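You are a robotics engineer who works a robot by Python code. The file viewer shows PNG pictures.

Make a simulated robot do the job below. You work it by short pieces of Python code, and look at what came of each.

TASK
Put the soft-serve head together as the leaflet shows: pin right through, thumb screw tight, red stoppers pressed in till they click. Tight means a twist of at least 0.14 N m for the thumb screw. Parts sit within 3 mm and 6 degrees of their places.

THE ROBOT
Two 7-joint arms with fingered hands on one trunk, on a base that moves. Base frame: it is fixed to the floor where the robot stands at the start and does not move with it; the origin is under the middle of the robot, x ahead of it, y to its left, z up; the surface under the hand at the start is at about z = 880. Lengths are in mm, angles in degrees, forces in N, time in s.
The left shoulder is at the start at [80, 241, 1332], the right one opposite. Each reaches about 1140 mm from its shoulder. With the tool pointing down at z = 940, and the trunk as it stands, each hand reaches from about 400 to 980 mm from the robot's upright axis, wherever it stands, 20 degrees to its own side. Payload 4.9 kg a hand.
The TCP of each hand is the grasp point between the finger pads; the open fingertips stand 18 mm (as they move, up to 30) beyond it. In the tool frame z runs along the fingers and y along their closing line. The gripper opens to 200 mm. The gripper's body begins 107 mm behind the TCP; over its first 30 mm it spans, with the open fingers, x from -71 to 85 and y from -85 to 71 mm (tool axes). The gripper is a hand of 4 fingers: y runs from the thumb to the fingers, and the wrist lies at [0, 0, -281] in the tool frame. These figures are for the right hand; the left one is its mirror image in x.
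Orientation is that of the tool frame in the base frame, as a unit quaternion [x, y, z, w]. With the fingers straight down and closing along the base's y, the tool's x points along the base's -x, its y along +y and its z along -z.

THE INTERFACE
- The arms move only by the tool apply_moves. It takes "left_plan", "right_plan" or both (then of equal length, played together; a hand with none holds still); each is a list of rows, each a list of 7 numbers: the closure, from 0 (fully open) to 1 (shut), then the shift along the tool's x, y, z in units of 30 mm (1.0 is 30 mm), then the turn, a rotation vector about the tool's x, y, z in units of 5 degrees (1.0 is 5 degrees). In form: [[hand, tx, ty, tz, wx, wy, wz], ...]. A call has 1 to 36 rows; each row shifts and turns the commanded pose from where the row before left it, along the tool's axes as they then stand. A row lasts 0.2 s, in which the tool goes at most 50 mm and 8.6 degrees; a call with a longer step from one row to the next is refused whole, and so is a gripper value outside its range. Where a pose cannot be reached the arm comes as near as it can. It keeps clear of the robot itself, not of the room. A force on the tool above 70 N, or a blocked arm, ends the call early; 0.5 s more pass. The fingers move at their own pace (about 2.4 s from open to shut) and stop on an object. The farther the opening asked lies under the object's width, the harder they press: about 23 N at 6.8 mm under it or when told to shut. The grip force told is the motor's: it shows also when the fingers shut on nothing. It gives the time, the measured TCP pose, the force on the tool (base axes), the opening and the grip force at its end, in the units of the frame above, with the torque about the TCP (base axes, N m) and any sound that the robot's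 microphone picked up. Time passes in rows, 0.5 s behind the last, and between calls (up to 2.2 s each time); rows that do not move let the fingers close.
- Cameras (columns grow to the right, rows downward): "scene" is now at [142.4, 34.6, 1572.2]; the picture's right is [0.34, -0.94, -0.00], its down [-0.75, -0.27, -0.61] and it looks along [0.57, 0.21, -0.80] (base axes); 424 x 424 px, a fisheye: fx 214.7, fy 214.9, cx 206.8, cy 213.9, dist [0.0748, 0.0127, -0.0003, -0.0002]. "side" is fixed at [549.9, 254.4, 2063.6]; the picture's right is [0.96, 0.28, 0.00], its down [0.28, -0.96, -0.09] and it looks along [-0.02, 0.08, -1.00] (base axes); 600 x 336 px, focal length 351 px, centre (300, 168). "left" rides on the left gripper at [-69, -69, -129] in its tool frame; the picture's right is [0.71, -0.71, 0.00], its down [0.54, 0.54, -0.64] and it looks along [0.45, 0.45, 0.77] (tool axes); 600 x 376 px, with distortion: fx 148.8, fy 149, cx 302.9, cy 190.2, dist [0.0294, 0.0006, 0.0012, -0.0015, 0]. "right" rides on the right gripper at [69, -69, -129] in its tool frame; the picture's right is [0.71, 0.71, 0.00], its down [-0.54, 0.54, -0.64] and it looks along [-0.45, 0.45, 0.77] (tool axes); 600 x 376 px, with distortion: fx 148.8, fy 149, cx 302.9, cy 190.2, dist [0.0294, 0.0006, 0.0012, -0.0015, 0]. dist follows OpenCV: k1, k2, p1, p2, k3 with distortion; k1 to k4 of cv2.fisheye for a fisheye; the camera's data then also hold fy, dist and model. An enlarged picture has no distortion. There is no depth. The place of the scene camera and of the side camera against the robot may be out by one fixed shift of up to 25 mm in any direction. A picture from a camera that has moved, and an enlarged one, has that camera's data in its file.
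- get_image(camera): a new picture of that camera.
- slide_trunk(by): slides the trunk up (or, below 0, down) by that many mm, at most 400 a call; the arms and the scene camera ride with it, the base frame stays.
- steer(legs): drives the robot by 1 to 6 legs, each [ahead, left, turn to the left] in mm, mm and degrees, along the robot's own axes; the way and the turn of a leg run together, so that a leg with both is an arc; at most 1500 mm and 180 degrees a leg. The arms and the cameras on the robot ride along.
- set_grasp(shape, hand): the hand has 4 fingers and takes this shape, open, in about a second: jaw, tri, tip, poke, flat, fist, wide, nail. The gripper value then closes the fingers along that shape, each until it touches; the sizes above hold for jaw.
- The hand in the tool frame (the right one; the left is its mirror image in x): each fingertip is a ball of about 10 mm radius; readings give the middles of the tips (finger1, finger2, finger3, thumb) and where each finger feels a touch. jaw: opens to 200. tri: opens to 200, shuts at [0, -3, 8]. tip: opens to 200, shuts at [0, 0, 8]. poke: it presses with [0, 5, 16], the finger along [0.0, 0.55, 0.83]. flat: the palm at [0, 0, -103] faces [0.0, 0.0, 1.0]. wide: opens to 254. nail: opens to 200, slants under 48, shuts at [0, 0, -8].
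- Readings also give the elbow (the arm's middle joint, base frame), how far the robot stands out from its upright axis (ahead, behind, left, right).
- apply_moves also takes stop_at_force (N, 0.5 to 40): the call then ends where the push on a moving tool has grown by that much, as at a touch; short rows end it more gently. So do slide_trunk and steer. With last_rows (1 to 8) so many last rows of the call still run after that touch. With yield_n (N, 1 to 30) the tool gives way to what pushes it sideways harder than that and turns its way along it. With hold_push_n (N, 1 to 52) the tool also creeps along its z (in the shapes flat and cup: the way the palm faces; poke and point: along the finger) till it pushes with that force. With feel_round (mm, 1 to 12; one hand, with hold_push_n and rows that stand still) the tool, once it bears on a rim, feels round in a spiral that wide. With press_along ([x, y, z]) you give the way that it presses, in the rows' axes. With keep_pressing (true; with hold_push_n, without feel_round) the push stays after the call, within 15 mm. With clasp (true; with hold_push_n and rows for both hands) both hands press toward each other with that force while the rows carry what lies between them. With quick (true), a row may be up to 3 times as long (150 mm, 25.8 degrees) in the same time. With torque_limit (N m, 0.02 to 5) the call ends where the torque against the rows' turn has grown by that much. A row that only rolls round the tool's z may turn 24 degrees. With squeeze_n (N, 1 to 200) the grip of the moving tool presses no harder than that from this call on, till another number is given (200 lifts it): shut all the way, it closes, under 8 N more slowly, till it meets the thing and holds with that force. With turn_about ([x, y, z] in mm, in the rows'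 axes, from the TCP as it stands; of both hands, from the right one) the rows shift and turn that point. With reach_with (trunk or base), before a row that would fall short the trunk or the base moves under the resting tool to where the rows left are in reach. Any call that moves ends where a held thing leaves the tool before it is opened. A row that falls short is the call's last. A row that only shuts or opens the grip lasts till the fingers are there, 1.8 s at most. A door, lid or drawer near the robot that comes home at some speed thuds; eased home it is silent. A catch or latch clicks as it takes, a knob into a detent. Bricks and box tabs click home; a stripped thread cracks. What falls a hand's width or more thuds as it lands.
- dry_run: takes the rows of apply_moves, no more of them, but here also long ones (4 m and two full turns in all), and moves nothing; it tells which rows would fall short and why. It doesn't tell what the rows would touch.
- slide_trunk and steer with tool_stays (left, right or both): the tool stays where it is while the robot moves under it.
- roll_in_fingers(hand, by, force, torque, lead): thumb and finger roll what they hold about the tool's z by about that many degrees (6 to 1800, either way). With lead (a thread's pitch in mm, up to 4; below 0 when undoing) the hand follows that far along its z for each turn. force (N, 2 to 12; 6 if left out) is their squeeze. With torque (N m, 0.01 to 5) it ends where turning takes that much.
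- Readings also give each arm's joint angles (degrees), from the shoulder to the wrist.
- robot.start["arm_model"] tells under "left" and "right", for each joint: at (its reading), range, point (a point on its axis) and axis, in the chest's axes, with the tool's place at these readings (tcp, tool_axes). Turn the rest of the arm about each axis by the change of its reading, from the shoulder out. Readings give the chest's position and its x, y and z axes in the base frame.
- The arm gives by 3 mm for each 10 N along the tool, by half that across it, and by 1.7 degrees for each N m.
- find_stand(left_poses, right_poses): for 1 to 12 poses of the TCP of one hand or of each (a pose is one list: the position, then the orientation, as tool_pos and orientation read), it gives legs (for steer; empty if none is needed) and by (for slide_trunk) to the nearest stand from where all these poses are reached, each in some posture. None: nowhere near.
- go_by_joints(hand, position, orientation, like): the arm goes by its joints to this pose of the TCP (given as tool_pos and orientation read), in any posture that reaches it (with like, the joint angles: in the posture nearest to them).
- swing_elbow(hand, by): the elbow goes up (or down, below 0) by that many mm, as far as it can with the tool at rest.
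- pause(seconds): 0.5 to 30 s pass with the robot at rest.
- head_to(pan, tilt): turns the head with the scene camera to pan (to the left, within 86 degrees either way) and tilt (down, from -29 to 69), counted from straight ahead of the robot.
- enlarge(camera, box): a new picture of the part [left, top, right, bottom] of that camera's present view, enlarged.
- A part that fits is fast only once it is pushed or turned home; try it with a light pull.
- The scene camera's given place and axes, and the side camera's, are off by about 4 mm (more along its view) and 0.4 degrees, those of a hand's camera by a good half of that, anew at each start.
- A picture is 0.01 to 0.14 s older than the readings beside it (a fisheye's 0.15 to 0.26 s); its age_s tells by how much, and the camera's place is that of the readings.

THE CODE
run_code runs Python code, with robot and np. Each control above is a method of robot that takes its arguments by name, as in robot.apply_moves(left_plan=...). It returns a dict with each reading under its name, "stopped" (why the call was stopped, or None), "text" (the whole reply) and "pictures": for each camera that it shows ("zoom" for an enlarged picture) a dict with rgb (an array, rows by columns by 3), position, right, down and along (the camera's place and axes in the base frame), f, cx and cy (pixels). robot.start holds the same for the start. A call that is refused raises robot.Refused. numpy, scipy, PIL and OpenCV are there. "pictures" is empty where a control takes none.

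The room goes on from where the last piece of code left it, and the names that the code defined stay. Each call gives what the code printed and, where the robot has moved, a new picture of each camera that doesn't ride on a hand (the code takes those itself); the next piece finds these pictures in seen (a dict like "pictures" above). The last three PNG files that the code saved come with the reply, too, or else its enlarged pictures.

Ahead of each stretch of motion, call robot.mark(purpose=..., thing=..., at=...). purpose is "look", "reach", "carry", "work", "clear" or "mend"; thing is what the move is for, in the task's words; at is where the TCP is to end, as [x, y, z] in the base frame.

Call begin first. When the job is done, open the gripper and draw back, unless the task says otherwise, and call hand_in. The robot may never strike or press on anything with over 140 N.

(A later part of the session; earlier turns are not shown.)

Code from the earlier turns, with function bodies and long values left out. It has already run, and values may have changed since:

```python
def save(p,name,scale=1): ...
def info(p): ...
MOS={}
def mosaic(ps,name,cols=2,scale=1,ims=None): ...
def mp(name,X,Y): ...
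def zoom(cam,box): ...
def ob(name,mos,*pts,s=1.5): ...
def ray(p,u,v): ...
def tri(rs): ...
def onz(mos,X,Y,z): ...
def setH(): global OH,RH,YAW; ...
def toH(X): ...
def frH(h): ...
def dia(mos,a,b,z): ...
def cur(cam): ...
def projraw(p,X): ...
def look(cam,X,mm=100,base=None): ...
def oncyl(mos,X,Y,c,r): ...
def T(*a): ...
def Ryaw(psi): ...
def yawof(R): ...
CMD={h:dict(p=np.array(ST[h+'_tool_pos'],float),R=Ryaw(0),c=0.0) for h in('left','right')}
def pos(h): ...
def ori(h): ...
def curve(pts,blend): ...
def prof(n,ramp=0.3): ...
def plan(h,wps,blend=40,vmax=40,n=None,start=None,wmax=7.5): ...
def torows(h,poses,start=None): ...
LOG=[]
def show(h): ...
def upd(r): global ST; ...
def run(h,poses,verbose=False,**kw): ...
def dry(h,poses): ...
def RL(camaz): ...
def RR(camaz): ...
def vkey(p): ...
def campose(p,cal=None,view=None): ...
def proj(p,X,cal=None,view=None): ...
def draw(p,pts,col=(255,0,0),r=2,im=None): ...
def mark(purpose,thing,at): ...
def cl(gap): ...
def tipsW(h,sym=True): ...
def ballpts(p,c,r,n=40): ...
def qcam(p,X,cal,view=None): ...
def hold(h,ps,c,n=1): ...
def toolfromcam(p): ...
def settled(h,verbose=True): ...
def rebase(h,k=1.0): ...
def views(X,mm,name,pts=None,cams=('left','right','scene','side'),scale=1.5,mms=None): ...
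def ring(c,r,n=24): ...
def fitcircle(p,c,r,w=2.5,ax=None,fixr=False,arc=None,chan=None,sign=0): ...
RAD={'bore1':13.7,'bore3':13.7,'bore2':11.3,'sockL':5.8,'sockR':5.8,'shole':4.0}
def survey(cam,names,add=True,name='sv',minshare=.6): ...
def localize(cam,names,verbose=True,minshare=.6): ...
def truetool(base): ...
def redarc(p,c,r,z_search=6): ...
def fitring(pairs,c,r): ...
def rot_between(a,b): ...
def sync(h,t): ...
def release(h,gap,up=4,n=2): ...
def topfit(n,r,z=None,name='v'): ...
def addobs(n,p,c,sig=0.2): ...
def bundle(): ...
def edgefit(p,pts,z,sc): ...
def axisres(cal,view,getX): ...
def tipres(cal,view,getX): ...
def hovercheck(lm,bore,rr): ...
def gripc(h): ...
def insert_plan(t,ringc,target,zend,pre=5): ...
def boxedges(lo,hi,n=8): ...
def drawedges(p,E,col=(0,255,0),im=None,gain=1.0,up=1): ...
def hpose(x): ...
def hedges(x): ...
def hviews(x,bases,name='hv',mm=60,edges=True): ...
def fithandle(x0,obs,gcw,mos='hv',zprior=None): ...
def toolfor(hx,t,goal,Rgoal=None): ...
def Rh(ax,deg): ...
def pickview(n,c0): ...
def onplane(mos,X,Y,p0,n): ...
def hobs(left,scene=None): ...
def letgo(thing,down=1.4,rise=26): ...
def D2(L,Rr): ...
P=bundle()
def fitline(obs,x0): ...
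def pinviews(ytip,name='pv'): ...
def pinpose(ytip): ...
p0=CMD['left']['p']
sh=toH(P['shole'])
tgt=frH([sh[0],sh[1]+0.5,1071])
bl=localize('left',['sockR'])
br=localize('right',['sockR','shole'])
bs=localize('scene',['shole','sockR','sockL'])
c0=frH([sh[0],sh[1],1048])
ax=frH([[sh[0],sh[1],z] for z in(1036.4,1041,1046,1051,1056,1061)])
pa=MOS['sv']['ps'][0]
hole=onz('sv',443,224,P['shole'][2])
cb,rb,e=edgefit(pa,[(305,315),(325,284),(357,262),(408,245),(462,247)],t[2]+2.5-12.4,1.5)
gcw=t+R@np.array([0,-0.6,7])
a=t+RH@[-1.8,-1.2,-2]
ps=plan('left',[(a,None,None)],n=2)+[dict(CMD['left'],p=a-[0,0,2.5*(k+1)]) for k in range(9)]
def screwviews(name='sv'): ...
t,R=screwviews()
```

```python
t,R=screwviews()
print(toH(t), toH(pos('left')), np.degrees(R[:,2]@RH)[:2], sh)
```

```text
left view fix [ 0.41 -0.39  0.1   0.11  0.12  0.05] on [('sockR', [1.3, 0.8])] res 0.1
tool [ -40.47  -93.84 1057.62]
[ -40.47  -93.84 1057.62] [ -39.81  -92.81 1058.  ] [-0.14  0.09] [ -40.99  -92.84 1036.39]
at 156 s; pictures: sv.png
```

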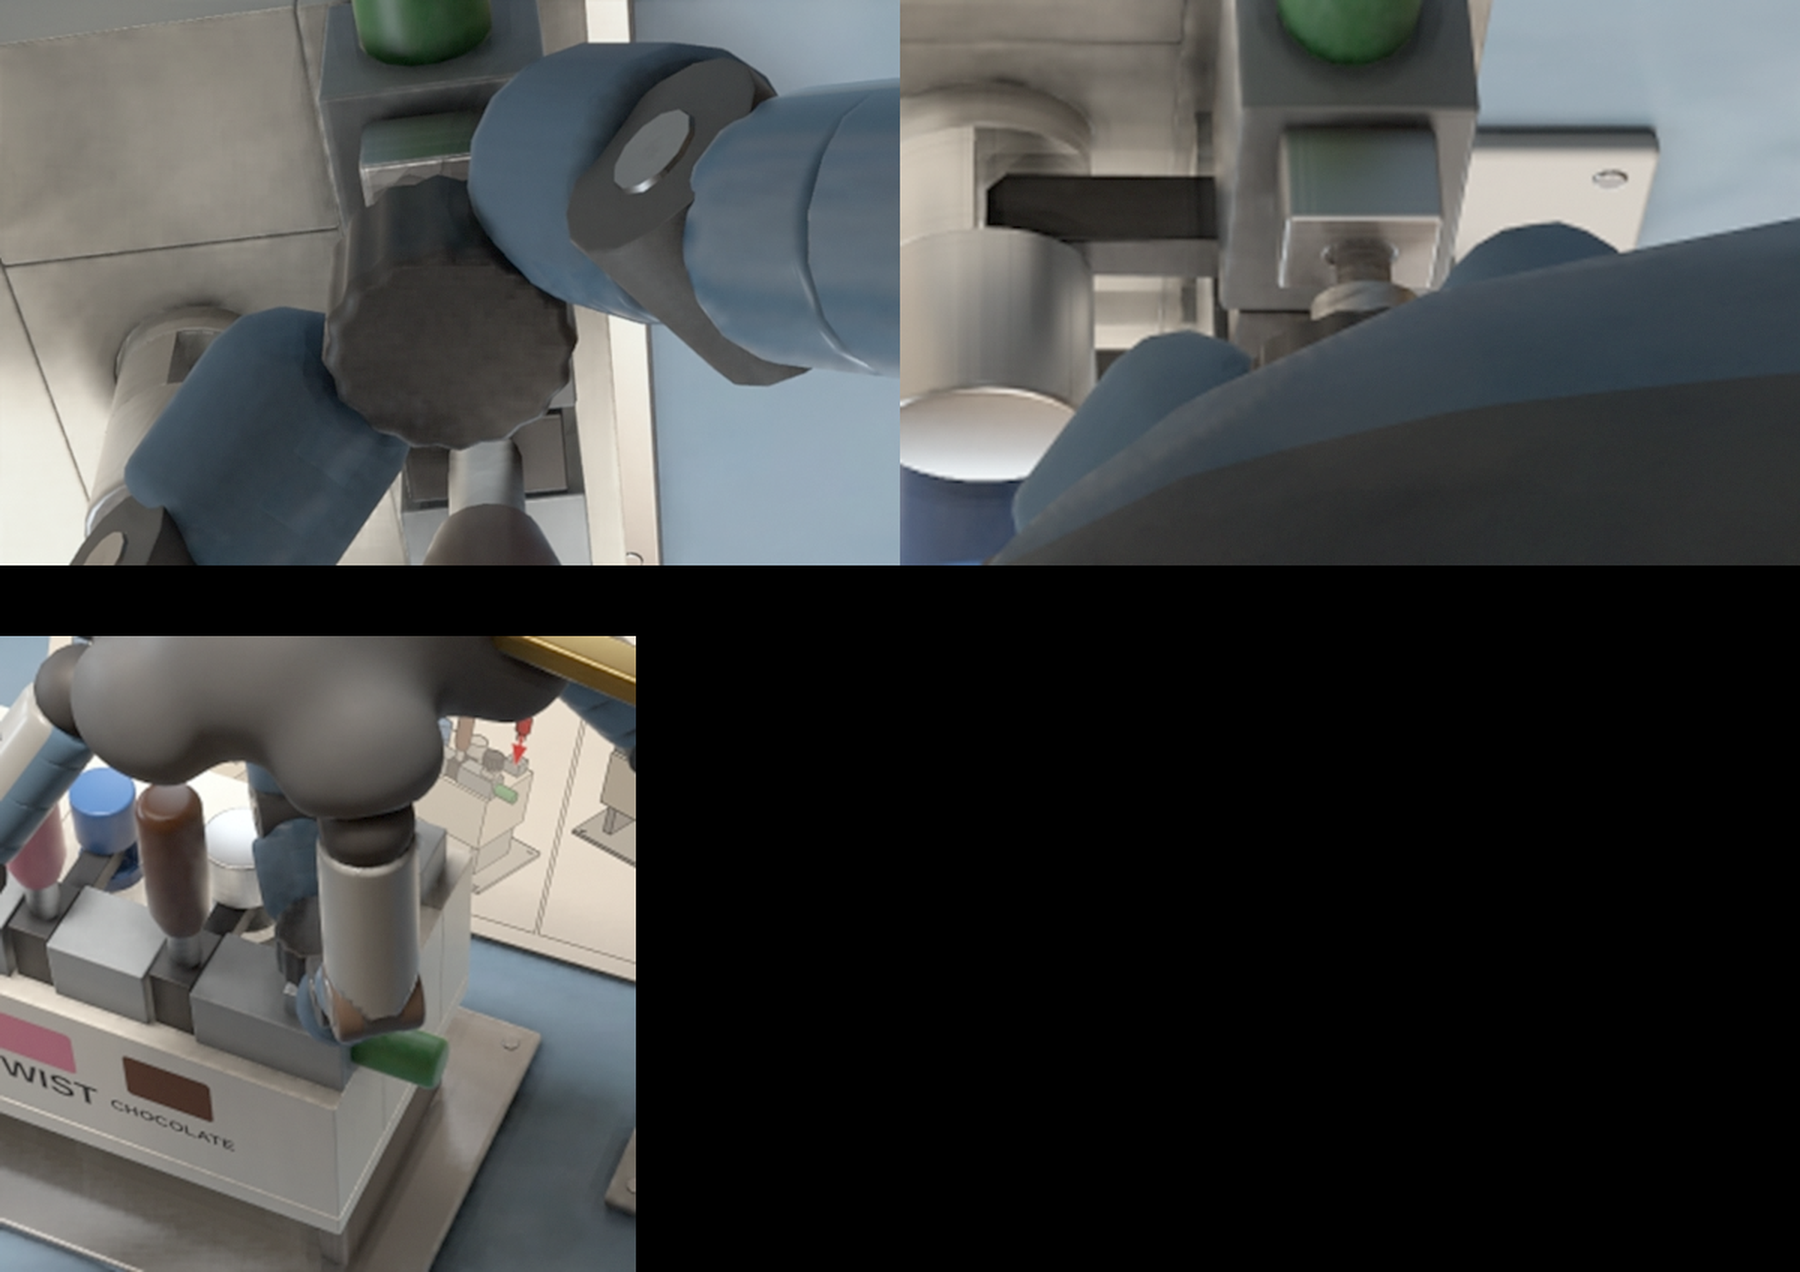

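```python
sync('left',t)
p1=CMD['left']['p']+RH@np.array([0.4,0.9,0.0])
mark('work','thumb screw',p1)
ps=[dict(CMD['left'],p=p1)]; ps=hold('left',ps,CMD['left']['c'],3)
r=run('left',ps,verbose=True,hold_push_n=2.5)
t,R=screwviews()
```

```text
clock: 156.7
left_tool_pos: [526.0, 193.6, 1056.2]
left_orientation: [0.471, 0.882, 0.001, 0.0]
left_force: [1.3, 1.8, 1.0]
left_mean force: [1.05, 1.61, 1.41]
left_torque: [0.01, 0.02, 0.03]
left_finger_gap: 25.8
left_grip_force: 12.4
left_shape: tip
left_fingertips: [[-116.5, 0.4, 6.0], [-0.7, 18.8, 6.8], [114.7, -0.4, 6.4], [-0.1, -19.1, 6.0]]
left_touch: [-, [0.1, 11.2, 5.6], -, [0.6, -12.0, 6.4]]
left_joint angles: [-67.7, 84.9, 85.6, 132.0, -88.2, -96.3, -30.2]
left_elbow: [288.1, -154.8, 1296.4]
right_tool_pos: [547.7, -115.5, 1085.8]
right_orientation: [-0.354, 0.935, -0.001, -0.002]
right_force: [-0.6, -0.8, -0.4]
right_mean force: [-0.02, 0.01, 0.09]
right_torque: [0.01, -0.01, -0.02]
right_finger_gap: 61.2
right_grip_force: 0.1
right_shape: jaw
right_fingertips: [[40.7, 0.4, 8.9], [0.4, 39.4, 7.9], [-38.7, 0.0, 7.9], [0.2, -39.9, 8.3]]
right_joint angles: [43.2, 91.5, -84.9, 126.2, 93.3, -93.4, -48.5]
right_elbow: [435.2, -516.8, 1344.8]
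left joints allow a turn about the tool's z of: [140.0, -200.0]
trunk travel left (down, up): [-350.0, 490.0]
robot x, y, heading: [-2.5, 0.1, 0.2]
stands out: [622.0, 299.0, 341.0, 594.0]
chest position: [23.9, -2.4, 1333.8]
chest axes: [[0.9999, 0.0, -0.0172], [0.0, 1.0, 0.0016], [0.0172, -0.0016, 0.9999]]
head pan, tilt: [20.0, 51.8]
left t 156.7 posH [ -40.64  -92.36 1056.2 ] meas-cmd [0. 0. 0.] yawH -52.77 zaxisH(deg) [0.05 0.1 ] F_H [1.19 1.87 1.  ] T_H [0.01 0.02 0.03] gap 25.8 grip 12.4
   tips [[-116.5, 0.4, 6.0], [-0.7, 18.8, 6.8], [114.7, -0.4, 6.4], [-0.1, -19.1, 6.0]] j [-67.7, 84.9, 85.6, 132.0, -88.2, -96.3, -30.2] stopped None {'left_mean force': [1.05, 1.61, 1.41], 'left_touch': [None, [0.1, 11.2, 5.6], None, [0.6, -12.0, 6.4]], 'right_mean force': [-0.02, 0.01, 0.09]}
left view fix [-0.24 -0.15 -0.1   0.05 -0.08  0.01] on [('sockR', [-0.4, 0.5])] res 0.1
tool [ -40.28  -93.38 1055.49]
at 157 s; pictures: scene, side, sv.png
```

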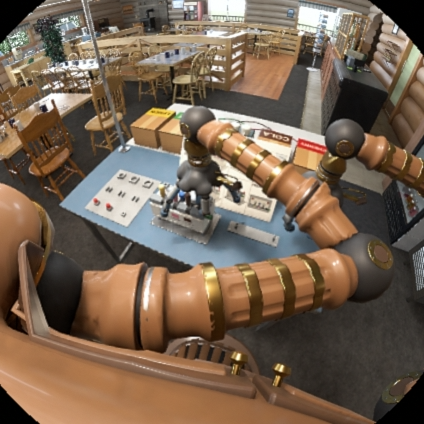

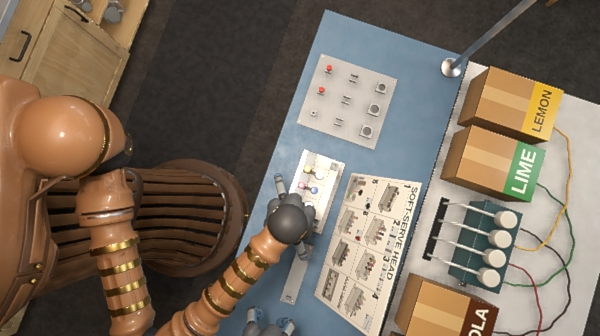

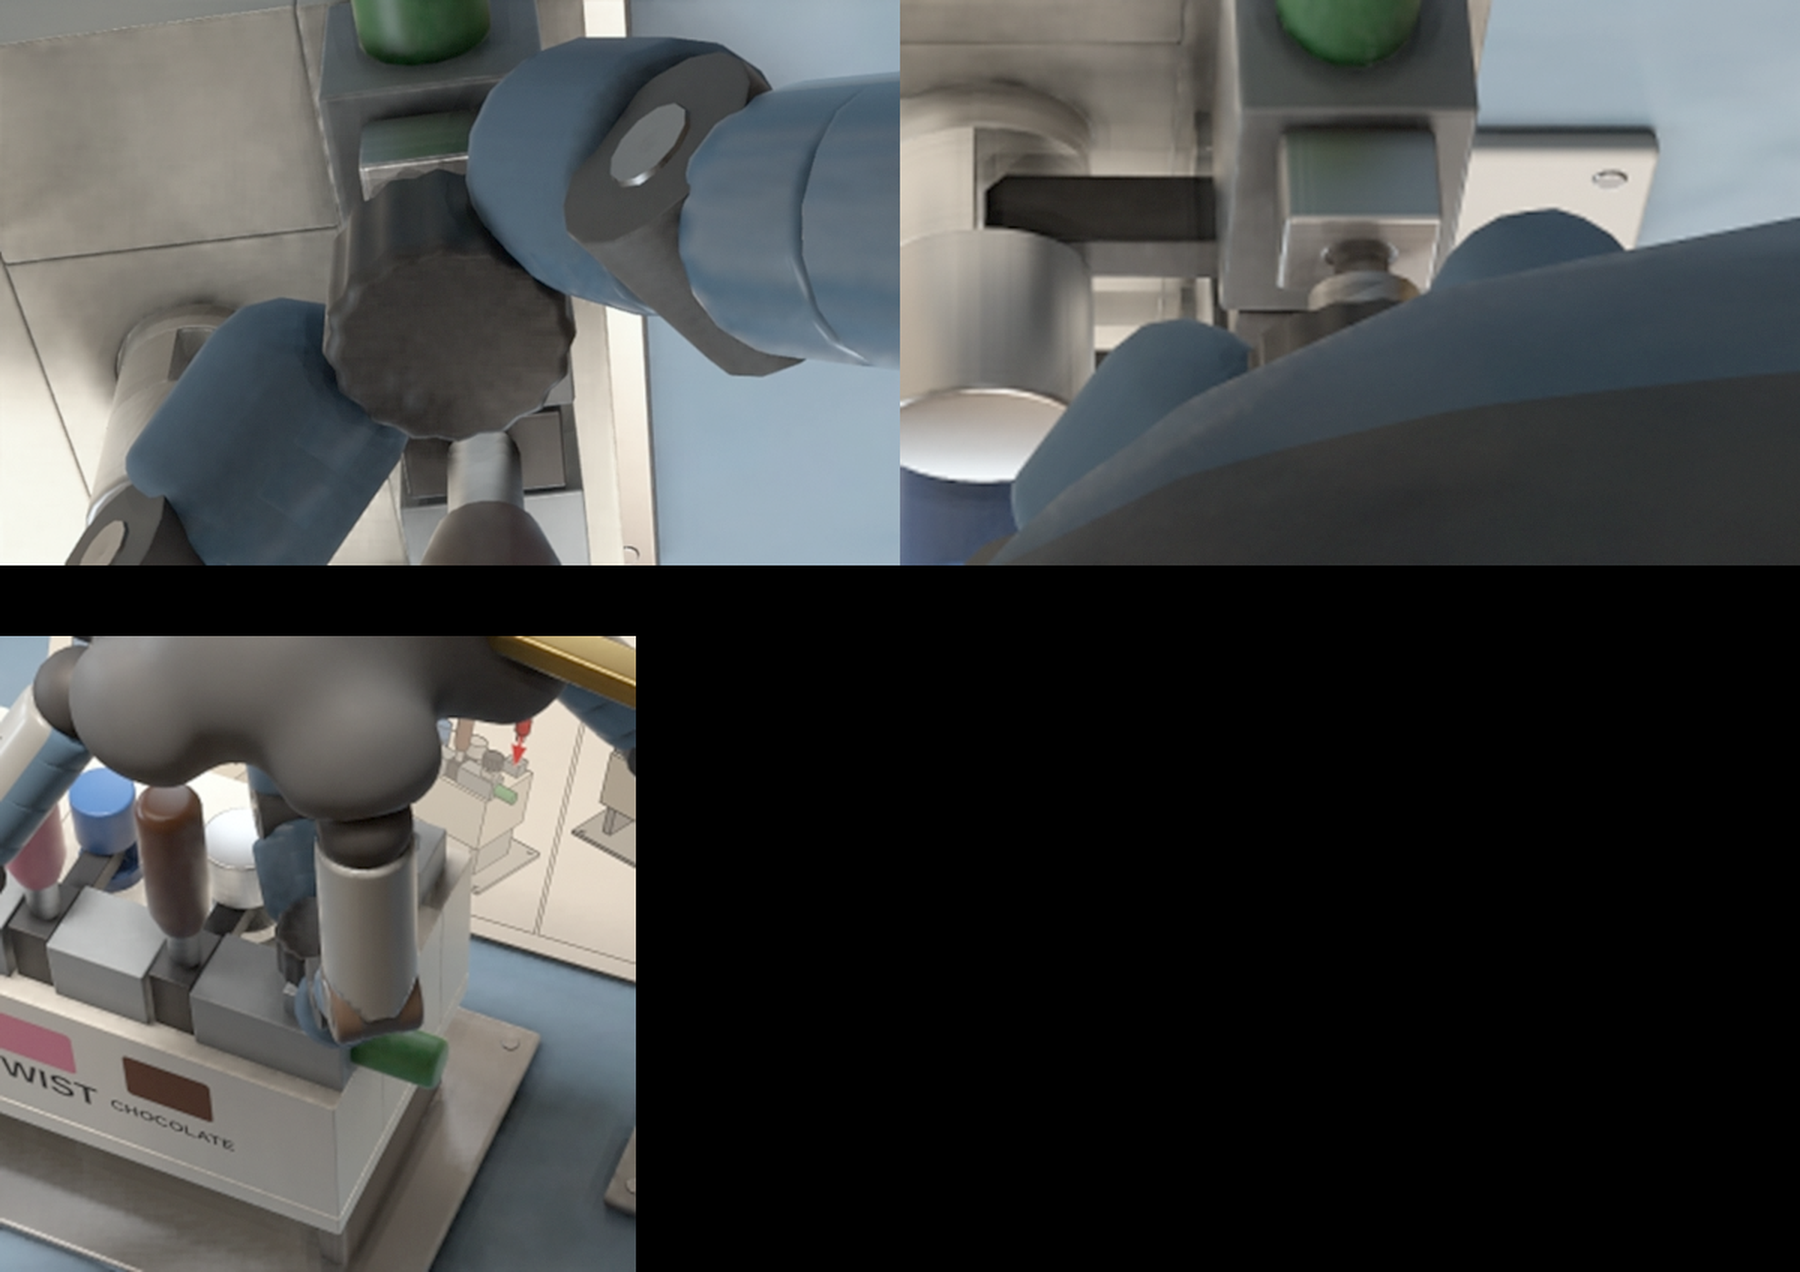

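```python
mark('work','thumb screw',pos('left'))
r=upd(robot.roll_in_fingers(hand='left',by=24,force=6,lead=1.0))
print(r['text']); show('left')
t,R=screwviews()
```

```text
clock: 162.4
left_tool_pos: [526.3, 193.4, 1054.8]
left_orientation: [0.644, 0.765, 0.0, -0.003]
left_force: [1.2, -0.4, -0.3]
left_mean force: [0.36, -0.4, 0.85]
left_torque: [-0.01, 0.0, 0.03]
left_finger_gap: 34.3
left_grip_force: 0.0
left_shape: tip
left_fingertips: [[-142.8, -0.4, -9.2], [0.2, 26.7, 7.7], [145.9, 0.0, -12.4], [-0.2, -27.4, 7.4]]
left_joint angles: [-67.1, 78.7, 82.7, 132.0, -85.6, -102.6, -53.5]
left_elbow: [288.8, -146.3, 1255.6]
right_tool_pos: [547.8, -115.6, 1085.9]
right_orientation: [-0.354, 0.935, -0.001, -0.002]
right_force: [-0.3, -0.1, 0.2]
right_mean force: [0.09, -0.02, 0.1]
right_torque: [0.0, -0.01, -0.01]
right_finger_gap: 61.2
right_grip_force: 0.0
right_shape: jaw
right_fingertips: [[40.7, 0.4, 8.9], [0.4, 39.4, 7.9], [-38.7, 0.0, 7.9], [0.2, -39.9, 8.3]]
right_joint angles: [43.2, 91.4, -85.1, 126.3, 93.1, -93.3, -48.5]
right_elbow: [433.4, -517.4, 1349.1]
trunk travel left (down, up): [-350.0, 490.0]
robot x, y, heading: [-2.5, 0.1, 0.2]
stands out: [622.0, 299.0, 352.0, 594.0]
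chest position: [23.7, -2.1, 1336.1]
chest axes: [[0.9999, 0.0, -0.0172], [0.0, 1.0, 0.0018], [0.0172, -0.0018, 0.9999]]
head pan, tilt: [20.0, 51.8]
fingers rolled: 24.0
strokes: 1
left t 162.4 posH [ -40.33  -92.54 1054.8 ] meas-cmd [ 0.31 -0.18 -1.4 ] yawH -76.75 zaxisH(deg) [-0.28  0.21] F_H [ 1.22 -0.33 -0.3 ] T_H [-0.01 -0.    0.03] gap 34.3 grip 0.0
   tips [[-142.8, -0.4, -9.2], [0.2, 26.7, 7.7], [145.9, 0.0, -12.4], [-0.2, -27.4, 7.4]] j [-67.1, 78.7, 82.7, 132.0, -85.6, -102.6, -53.5] stopped None {'left_mean force': [0.36, -0.4, 0.85], 'right_mean force': [0.09, -0.02, 0.1]}
left view fix [ 0.18 -0.34  0.05  0.1   0.06  0.03] on [('sockR', [1.1, 0.5])] res 0.1
tool [ -40.88  -93.44 1055.23]
at 162 s; pictures: scene, side, sv.png
```

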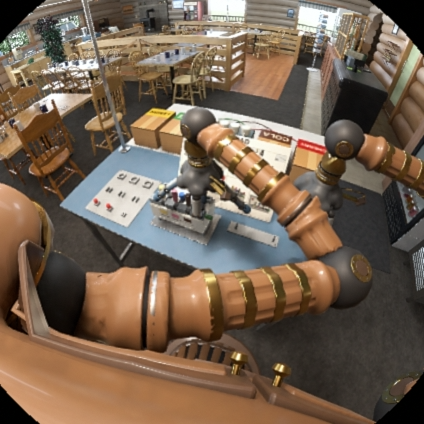

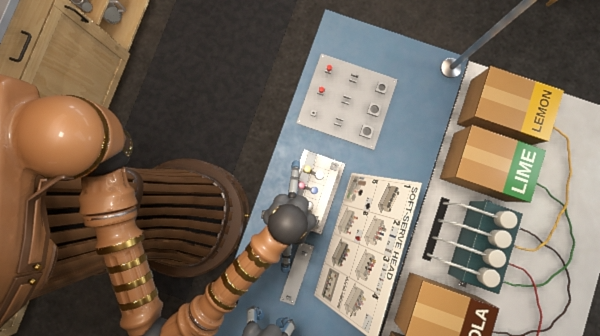

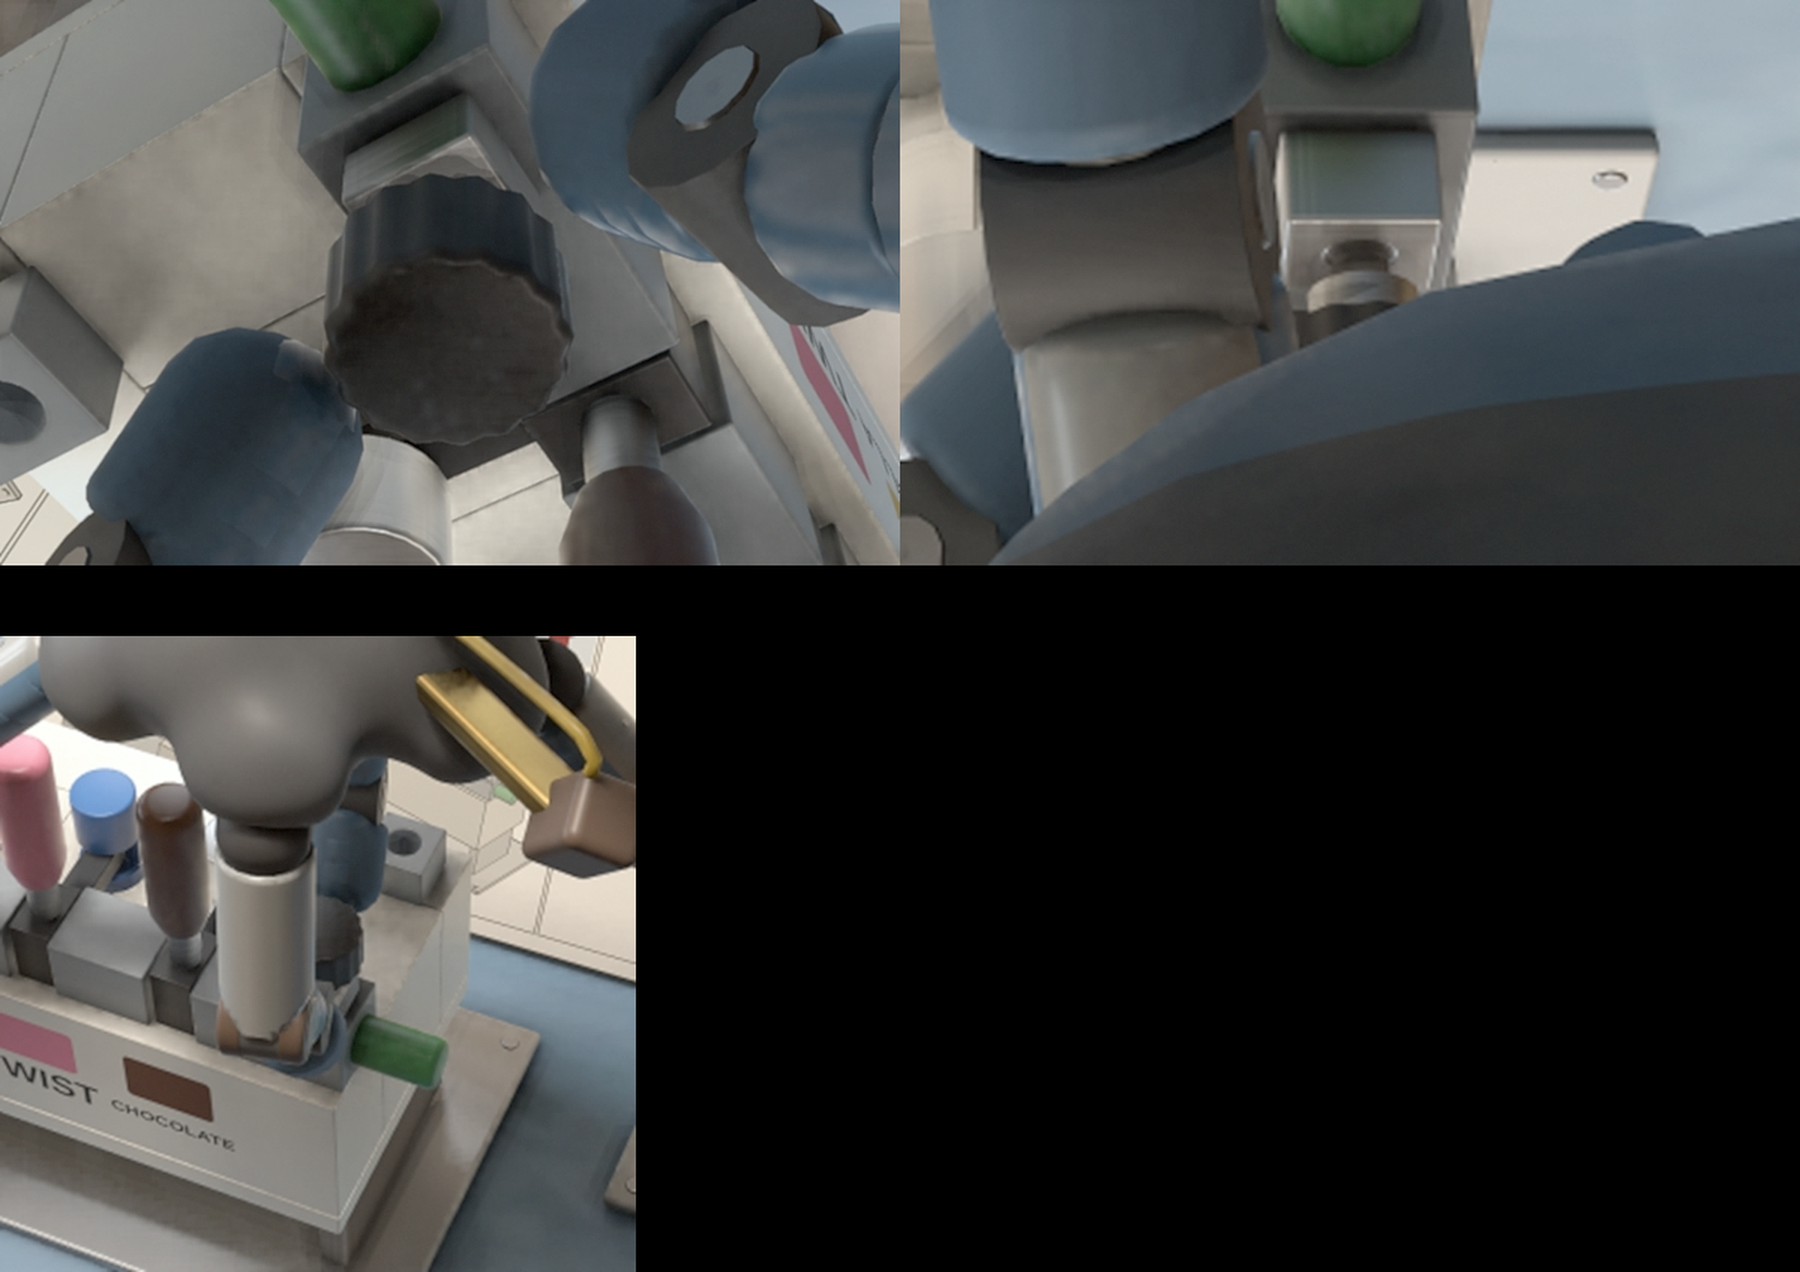

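```python
print([k for k in P.keys()])
print({k:toH(v).round(1).tolist() for k,v in P.items() if np.shape(v)==(3,)})
bl=localize('left',['sockR'])
from PIL import Image
Image.fromarray(np.asarray(bl['rgb']).astype(np.uint8)).resize((1800,1128),Image.BICUBIC).save('full.png')
p=look('left',frH([-41,-60,1075]),130,bl)
pts=np.vstack([ring(frH([-41,-48,z]),8,40) for z in (1060,1075,1088)])
Image.fromarray(draw(p,pts,r=0.8)).resize((1500,940),Image.BICUBIC).save('hz.png')
```

```text
['blue', 'bore1', 'bore2', 'bore3', 'brown', 'hbBR', 'hbFL', 'hbFR', 'l1BR', 'l1FR', 'l2BL', 'l2BR', 'l2FL', 'l2FR', 'l3BL', 'l3BR', 'l3FL', 'l3FR', 'l4BL', 'l4BR', 'l4FL', 'l4FR', 'leafBR', 'leafTL', 'ph1', 'ph2', 'ph3', 'ph4', 'pink', 'pintip', 'prBL', 'prBR', 'prFL', 'prFR', 'red1', 'red2', 'screw', 'shole', 'sockL', 'sockR', 'steelA', 'steelB', 'trBR', 'trFL', 'trFR', 'yellow']
{'blue': [105.1, 409.5, 983.0], 'bore1': [-0.1, 47.9, 1002.3], 'bore2': [0.0, 0.0, 1002.3], 'bore3': [0.0, -47.9, 1002.3], 'brown': [5.1, 410.2, 978.2], 'hbBR': [66.3, -115.9, 887.5], 'hbFL': [-65.7, 116.0, 887.5], 'hbFR': [-65.8, -116.1, 887.5], 'l1BR': [-28.1, 55.8, 1026.0], 'l1FR': [-53.1, 55.1, 1026.0], 'l2BL': [-28.3, 39.9, 1025.9], 'l2BR': [-27.9, 8.0, 1026.0], 'l2FL': [-53.8, 39.5, 1025.9], 'l2FR': [-53.3, 7.6, 1025.9], 'l3BL': [-28.1, -8.2, 1025.9], 'l3BR': [-27.6, -39.6, 1025.9], 'l3FL': [-53.6, -8.2, 1025.9], 'l3FR': [-53.3, -39.9, 1025.9], 'l4BL': [-28.5, -55.8, 1025.9], 'l4BR': [-28.0, -104.2, 1025.9], 'l4FL': [-53.0, -55.9, 1026.0], 'l4FR': [-52.8, -104.2, 1026.0], 'leafBR': [116.5, -318.2, 888.3], 'leafTL': [253.5, 107.6, 1146.7], 'ph1': [-40.9, 56.3, 1014.4], 'ph2': [-41.1, 7.9, 1014.4], 'ph3': [-40.7, -39.9, 1014.4], 'ph4': [-40.9, -104.7, 1014.4], 'pink': [5.4, 250.8, 977.6], 'pintip': [39.8, -175.4,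 910.6], 'prBL': [56.4, -179.1, 888.6], 'prBR': [56.5, -361.2, 888.6], 'prFL': [24.2, -179.1, 888.6], 'prFR': [24.3, -361.3, 888.6], 'red1': [-84.8, 410.1, 919.6], 'red2': [-84.8, 330.3, 919.1], 'screw': [-84.8, 249.8, 918.9], 'shole': [-41.0, -92.8, 1036.4], 'sockL': [33.2, 88.2, 1018.1], 'sockR': [33.2, -87.8, 1018.2], 'steelA': [105.1, 330.1, 982.5], 'steelB': [105.2, 250.2, 982.8], 'trBR': [141.4, 209.1, 888.3], 'trFL': [-120.6, 450.5, 888.2], 'trFR': [-120.7, 209.0, 888.2], 'yellow': [5.3, 330.5, 978.2]}
left view fix [ 0.18 -0.35  0.05  0.11  0.06  0.03] on [('sockR', [1.1, 0.6])] res 0.1
at 162 s; pictures: full.png, hz.png
```

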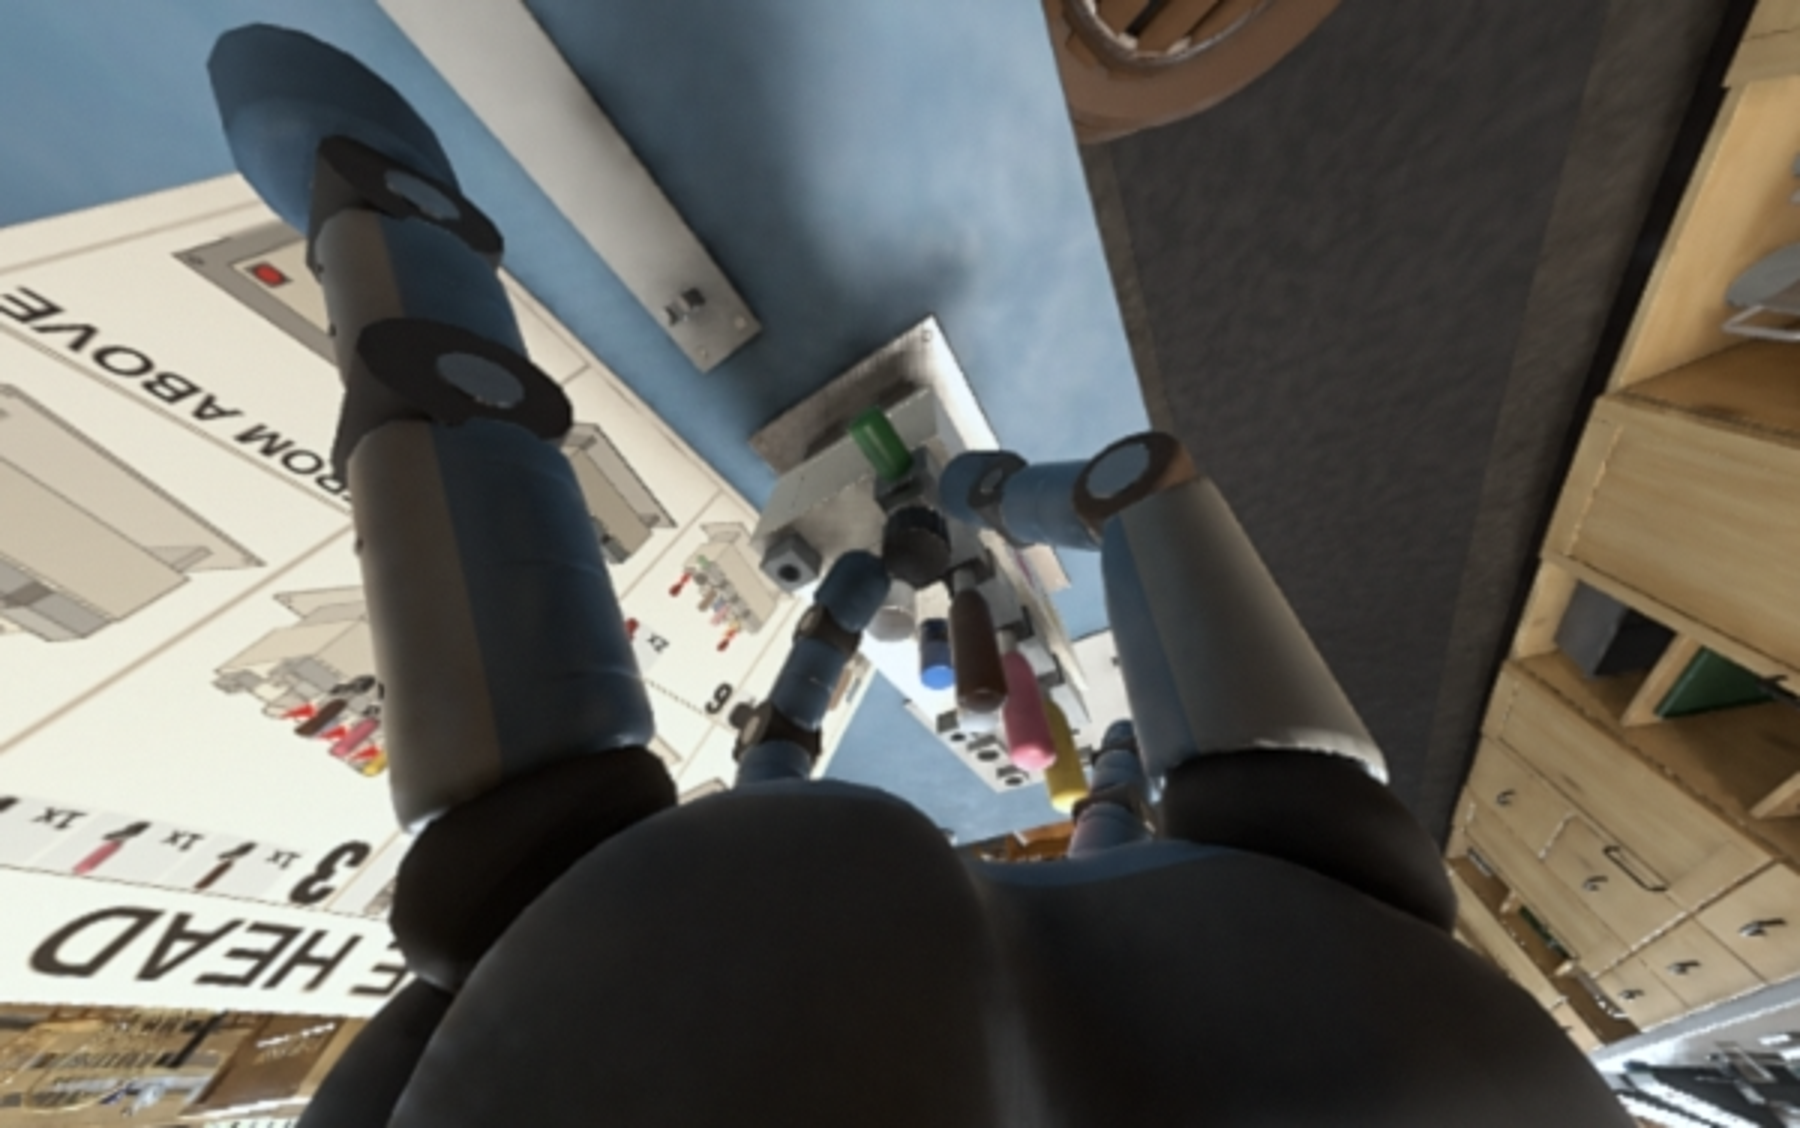

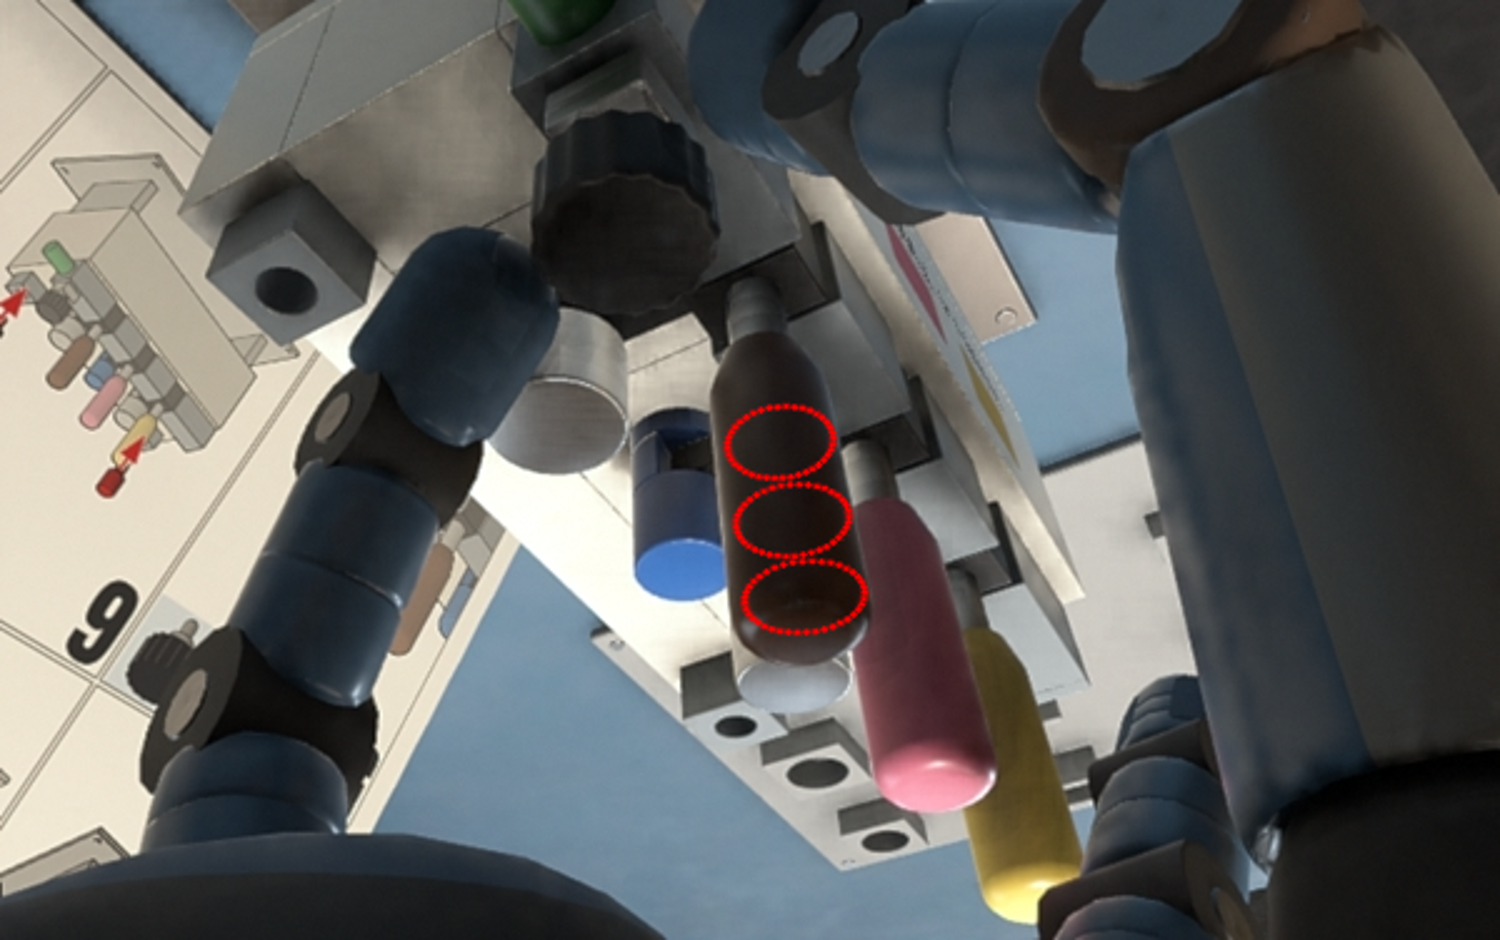

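```python
for l in LOG:
    if l.get('left_shape')=='tip': print(l['clock'],l['left_finger_gap'],l['left_grip_force'],l['left_fingertips'],l.get('stopped'))
print(yawof(ori('left'))-YAW, CMD['left'])
```

```text
137.8 190.7 0.1 [[-138.3, 0.2, -6.1], [0.1, 107.4, 9.1], [137.9, 0.3, -5.8], [0.2, -108.1, 9.5]] None
142.3 52.3 0.1 [[-146.7, 0.0, -12.4], [-0.1, 35.2, 8.1], [146.3, 0.3, -13.5], [0.1, -36.3, 7.7]] None
143.7 40.6 11.2 [[-139.7, -0.5, -7.7], [-0.3, 20.3, 3.0], [142.3, 0.4, -10.0], [-0.2, -21.4, 4.1]] None
144.8 32.8 11.7 [[-128.1, 0.0, -0.6], [-0.4, 19.2, 3.1], [118.2, 0.3, 4.6], [-0.1, -20.1, 5.3]] None
148.0 25.6 11.8 [[-123.7, -0.1, 1.5], [0.5, 18.3, 5.5], [129.1, -0.4, 0.9], [0.3, -20.0, 7.5]] None
153.6 25.6 12.1 [[-116.5, 0.4, 6.0], [-0.7, 18.8, 6.8], [114.7, -0.4, 6.4], [0.3, -20.0, 7.5]] None
155.8 25.2 11.9 [[-116.5, 0.4, 6.0], [-0.7, 18.8, 6.8], [114.7, -0.4, 6.4], [-0.1, -19.1, 6.0]] stopped in row 8 (left hand): the force on the tool changed by as much as was asked; the commanded pose now lies on the row's line, as far along as the tool got
156.7 25.8 12.4 [[-116.5, 0.4, 6.0], [-0.7, 18.8, 6.8], [114.7, -0.4, 6.4], [-0.1, -19.1, 6.0]] None
162.4 34.3 0.0 [[-142.8, -0.4, -9.2], [0.2, 26.7, 7.7], [145.9, 0.0, -12.4], [-0.2, -27.4, 7.4]] None
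-76.75304591043613 {'p': array([ 526. ,  193.6, 1056.2]), 'R': array([[-0.55,  0.83,  0.  ],
       [ 0.83,  0.55,  0.  ],
       [ 0.  ,  0.  , -1.  ]]), 'c': np.float64(0.91)}
at 162 s; pictures: none, as the robot has not moved
```

```python
def camaz(h='left'): return (yawof(ori(h))-YAW-45)%360
def rview():
    br=cur('right'); return look('right',frH([sh[0],sh[1],1039]),24,br)
RV=[rview()]
def headtop(base,z0=1058.5):
    """height of the screw head's top, on the hole's axis, by the left camera"""
    p=look('left',frH([sh[0],sh[1],z0-4]),50,base); return p
HT=[headtop(bl)]
def roll(c,d): return [float(c),0,0,0,0,0,d/5]
CO,CS=cl(34),cl(18)
mark('work','thumb screw',pos('left'))
r=upd(robot.apply_moves(left_plan=[roll(CO,-12),roll(CO,-17),roll(CO,-11)],squeeze_n=8))
CMD['left'].update(p=pos('left'),R=RL(camaz()),c=CO); show('left'); print('camaz',camaz())
bl=localize('left',['sockR']); t,R=truetool(bl); print(toH(t))
p=look('left',frH([-41,-60,1075]),130,bl); q=look('scene',frH([-41,-70,1060]),130)
mosaic([p,q,RV[0],HT[0]],'v',2,1.5)
```

```text
left t 163.4 posH [ -40.4   -93.05 1054.4 ] meas-cmd [0. 0. 0.] yawH -36.70 zaxisH(deg) [-0.26  0.32] F_H [ 0.22 -0.29 -0.6 ] T_H [ 0.01 -0.04  0.  ] gap 34.3 grip 0.1
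   tips [[-145.8, 0.2, -12.2], [0.2, 26.7, 7.7], [145.9, 0.0, -12.4], [-0.2, -27.4, 7.4]] j [-67.7, 83.1, 85.0, 131.9, -87.6, -97.9, -13.9] stopped None {}
camaz 278.2984658062742
left view fix [-0.03  0.   -0.01 -0.   -0.01 -0.  ] on [('sockR', [-0.1, -0.0])] res 0.0
[ -40.63  -94.17 1054.27]
at 163 s; pictures: scene, side, v.png
```

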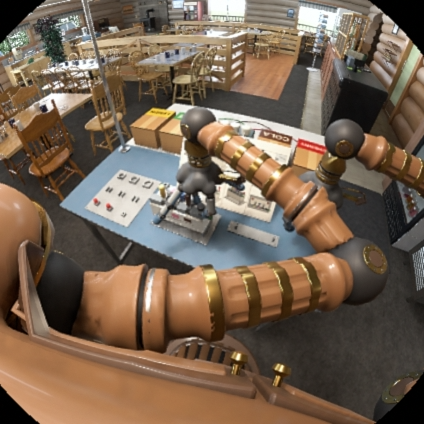

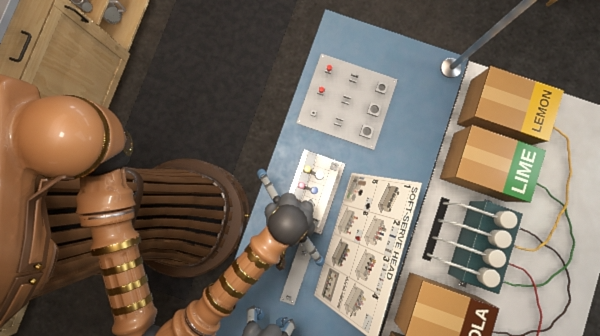

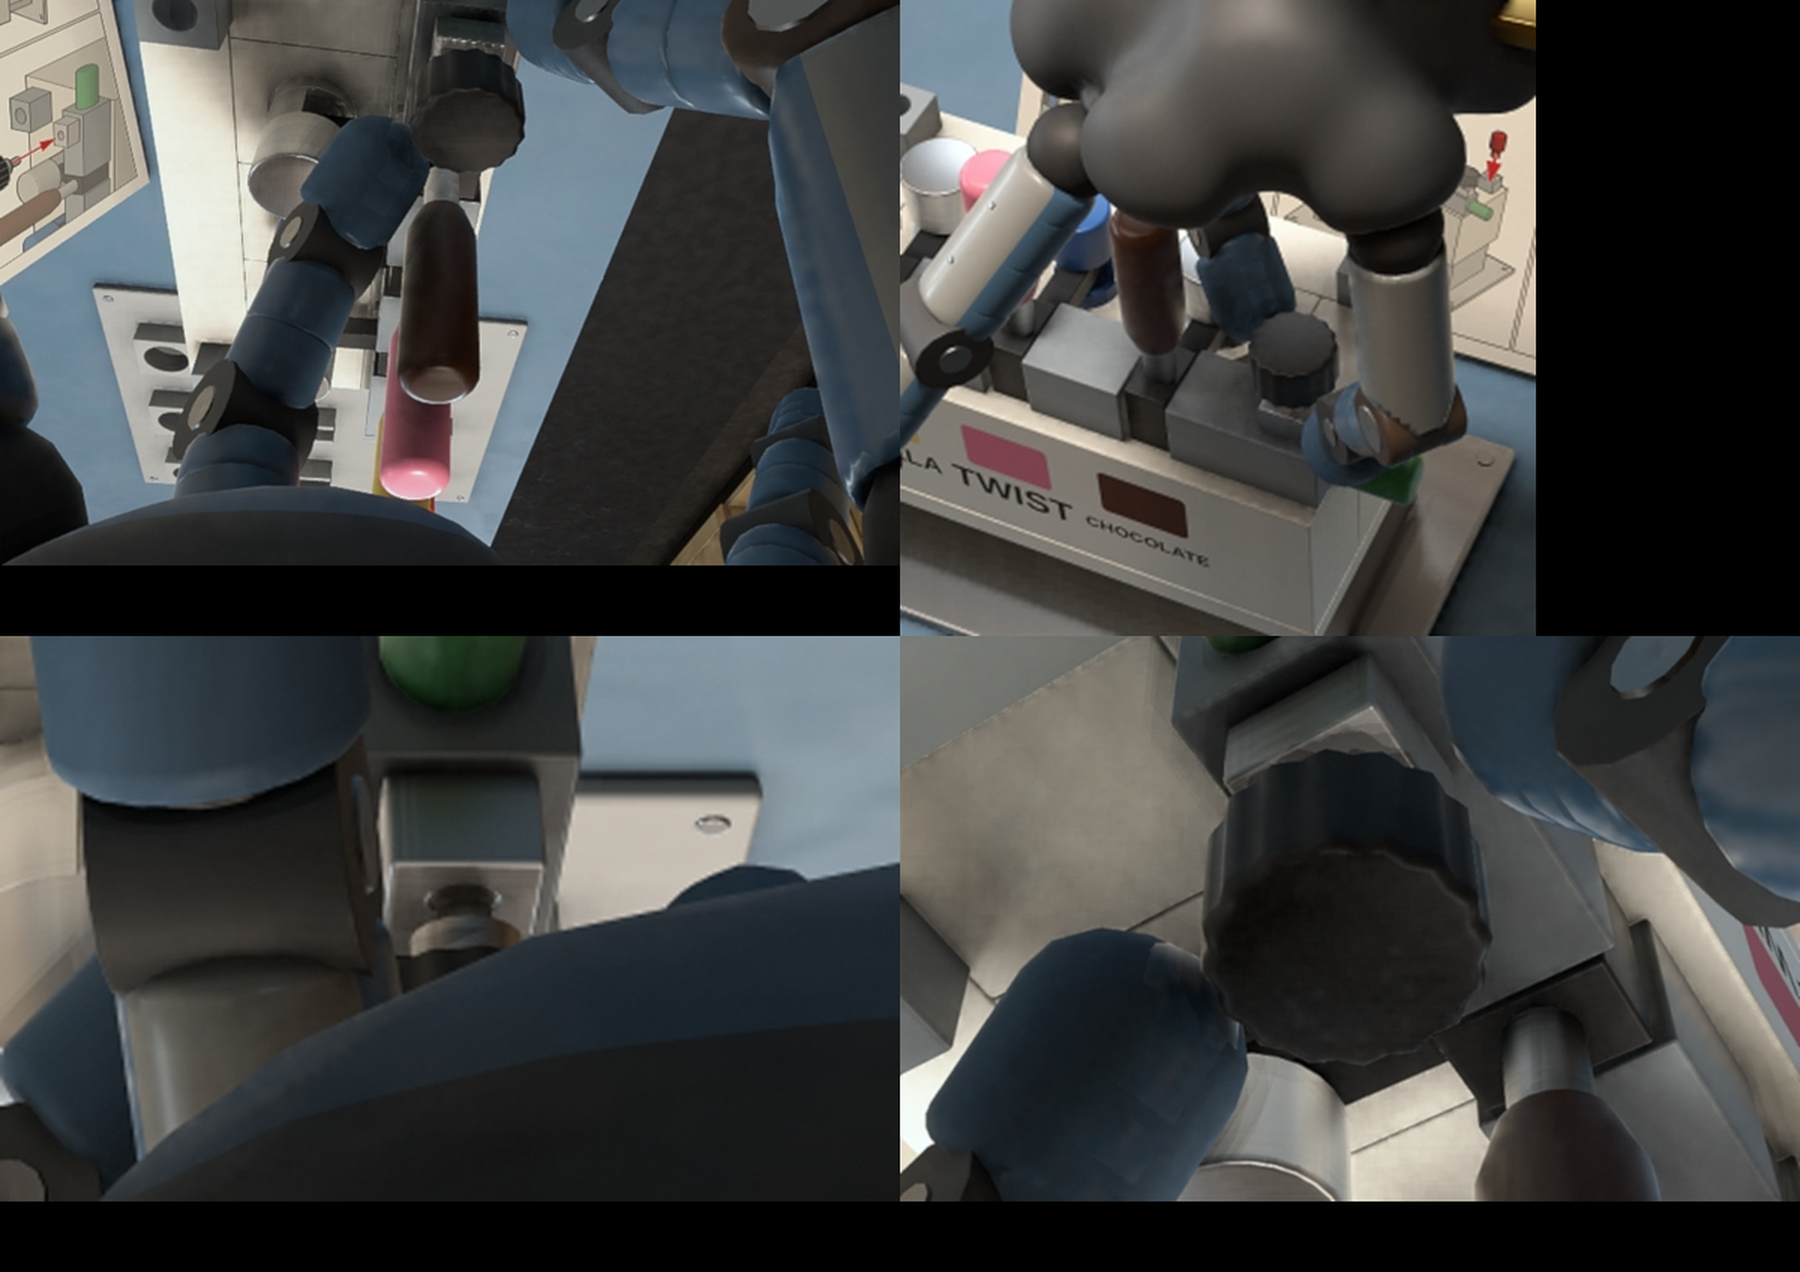

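```python
pts=[(1207-900,945-636),(1490-900,935-636),(1350-900,1062-636),(1350-900,848-636),(1250-900,872-636),(1440-900,868-636),(1440-900,1030-636),(1240-900,1022-636)]
for z in (1054,1056,1058,1060,1062):
    c,rr,e=edgefit(HT[0],pts,z,1.5); print(z,toH(c),rr,e)
RV.append(rview()); HT.append(headtop(bl)); mosaic([RV[-1],HT[-1]],'v',2,1.5)
```

```text
1054 [ -38.36  -88.85 1054.  ] 12.54811666347811 0.5916223433352208
1056 [ -39.13  -90.2  1056.  ] 12.355355292672728 0.5825339726397321
1058 [ -39.9   -91.55 1058.  ] 12.162593921865696 0.5734456019572267
1060 [ -40.67  -92.9  1060.  ] 11.96983255105059 0.5643572313845748
1062 [ -41.44  -94.25 1062.  ] 11.77707118024692 0.5552688606475993
at 163 s; pictures: v.png
```

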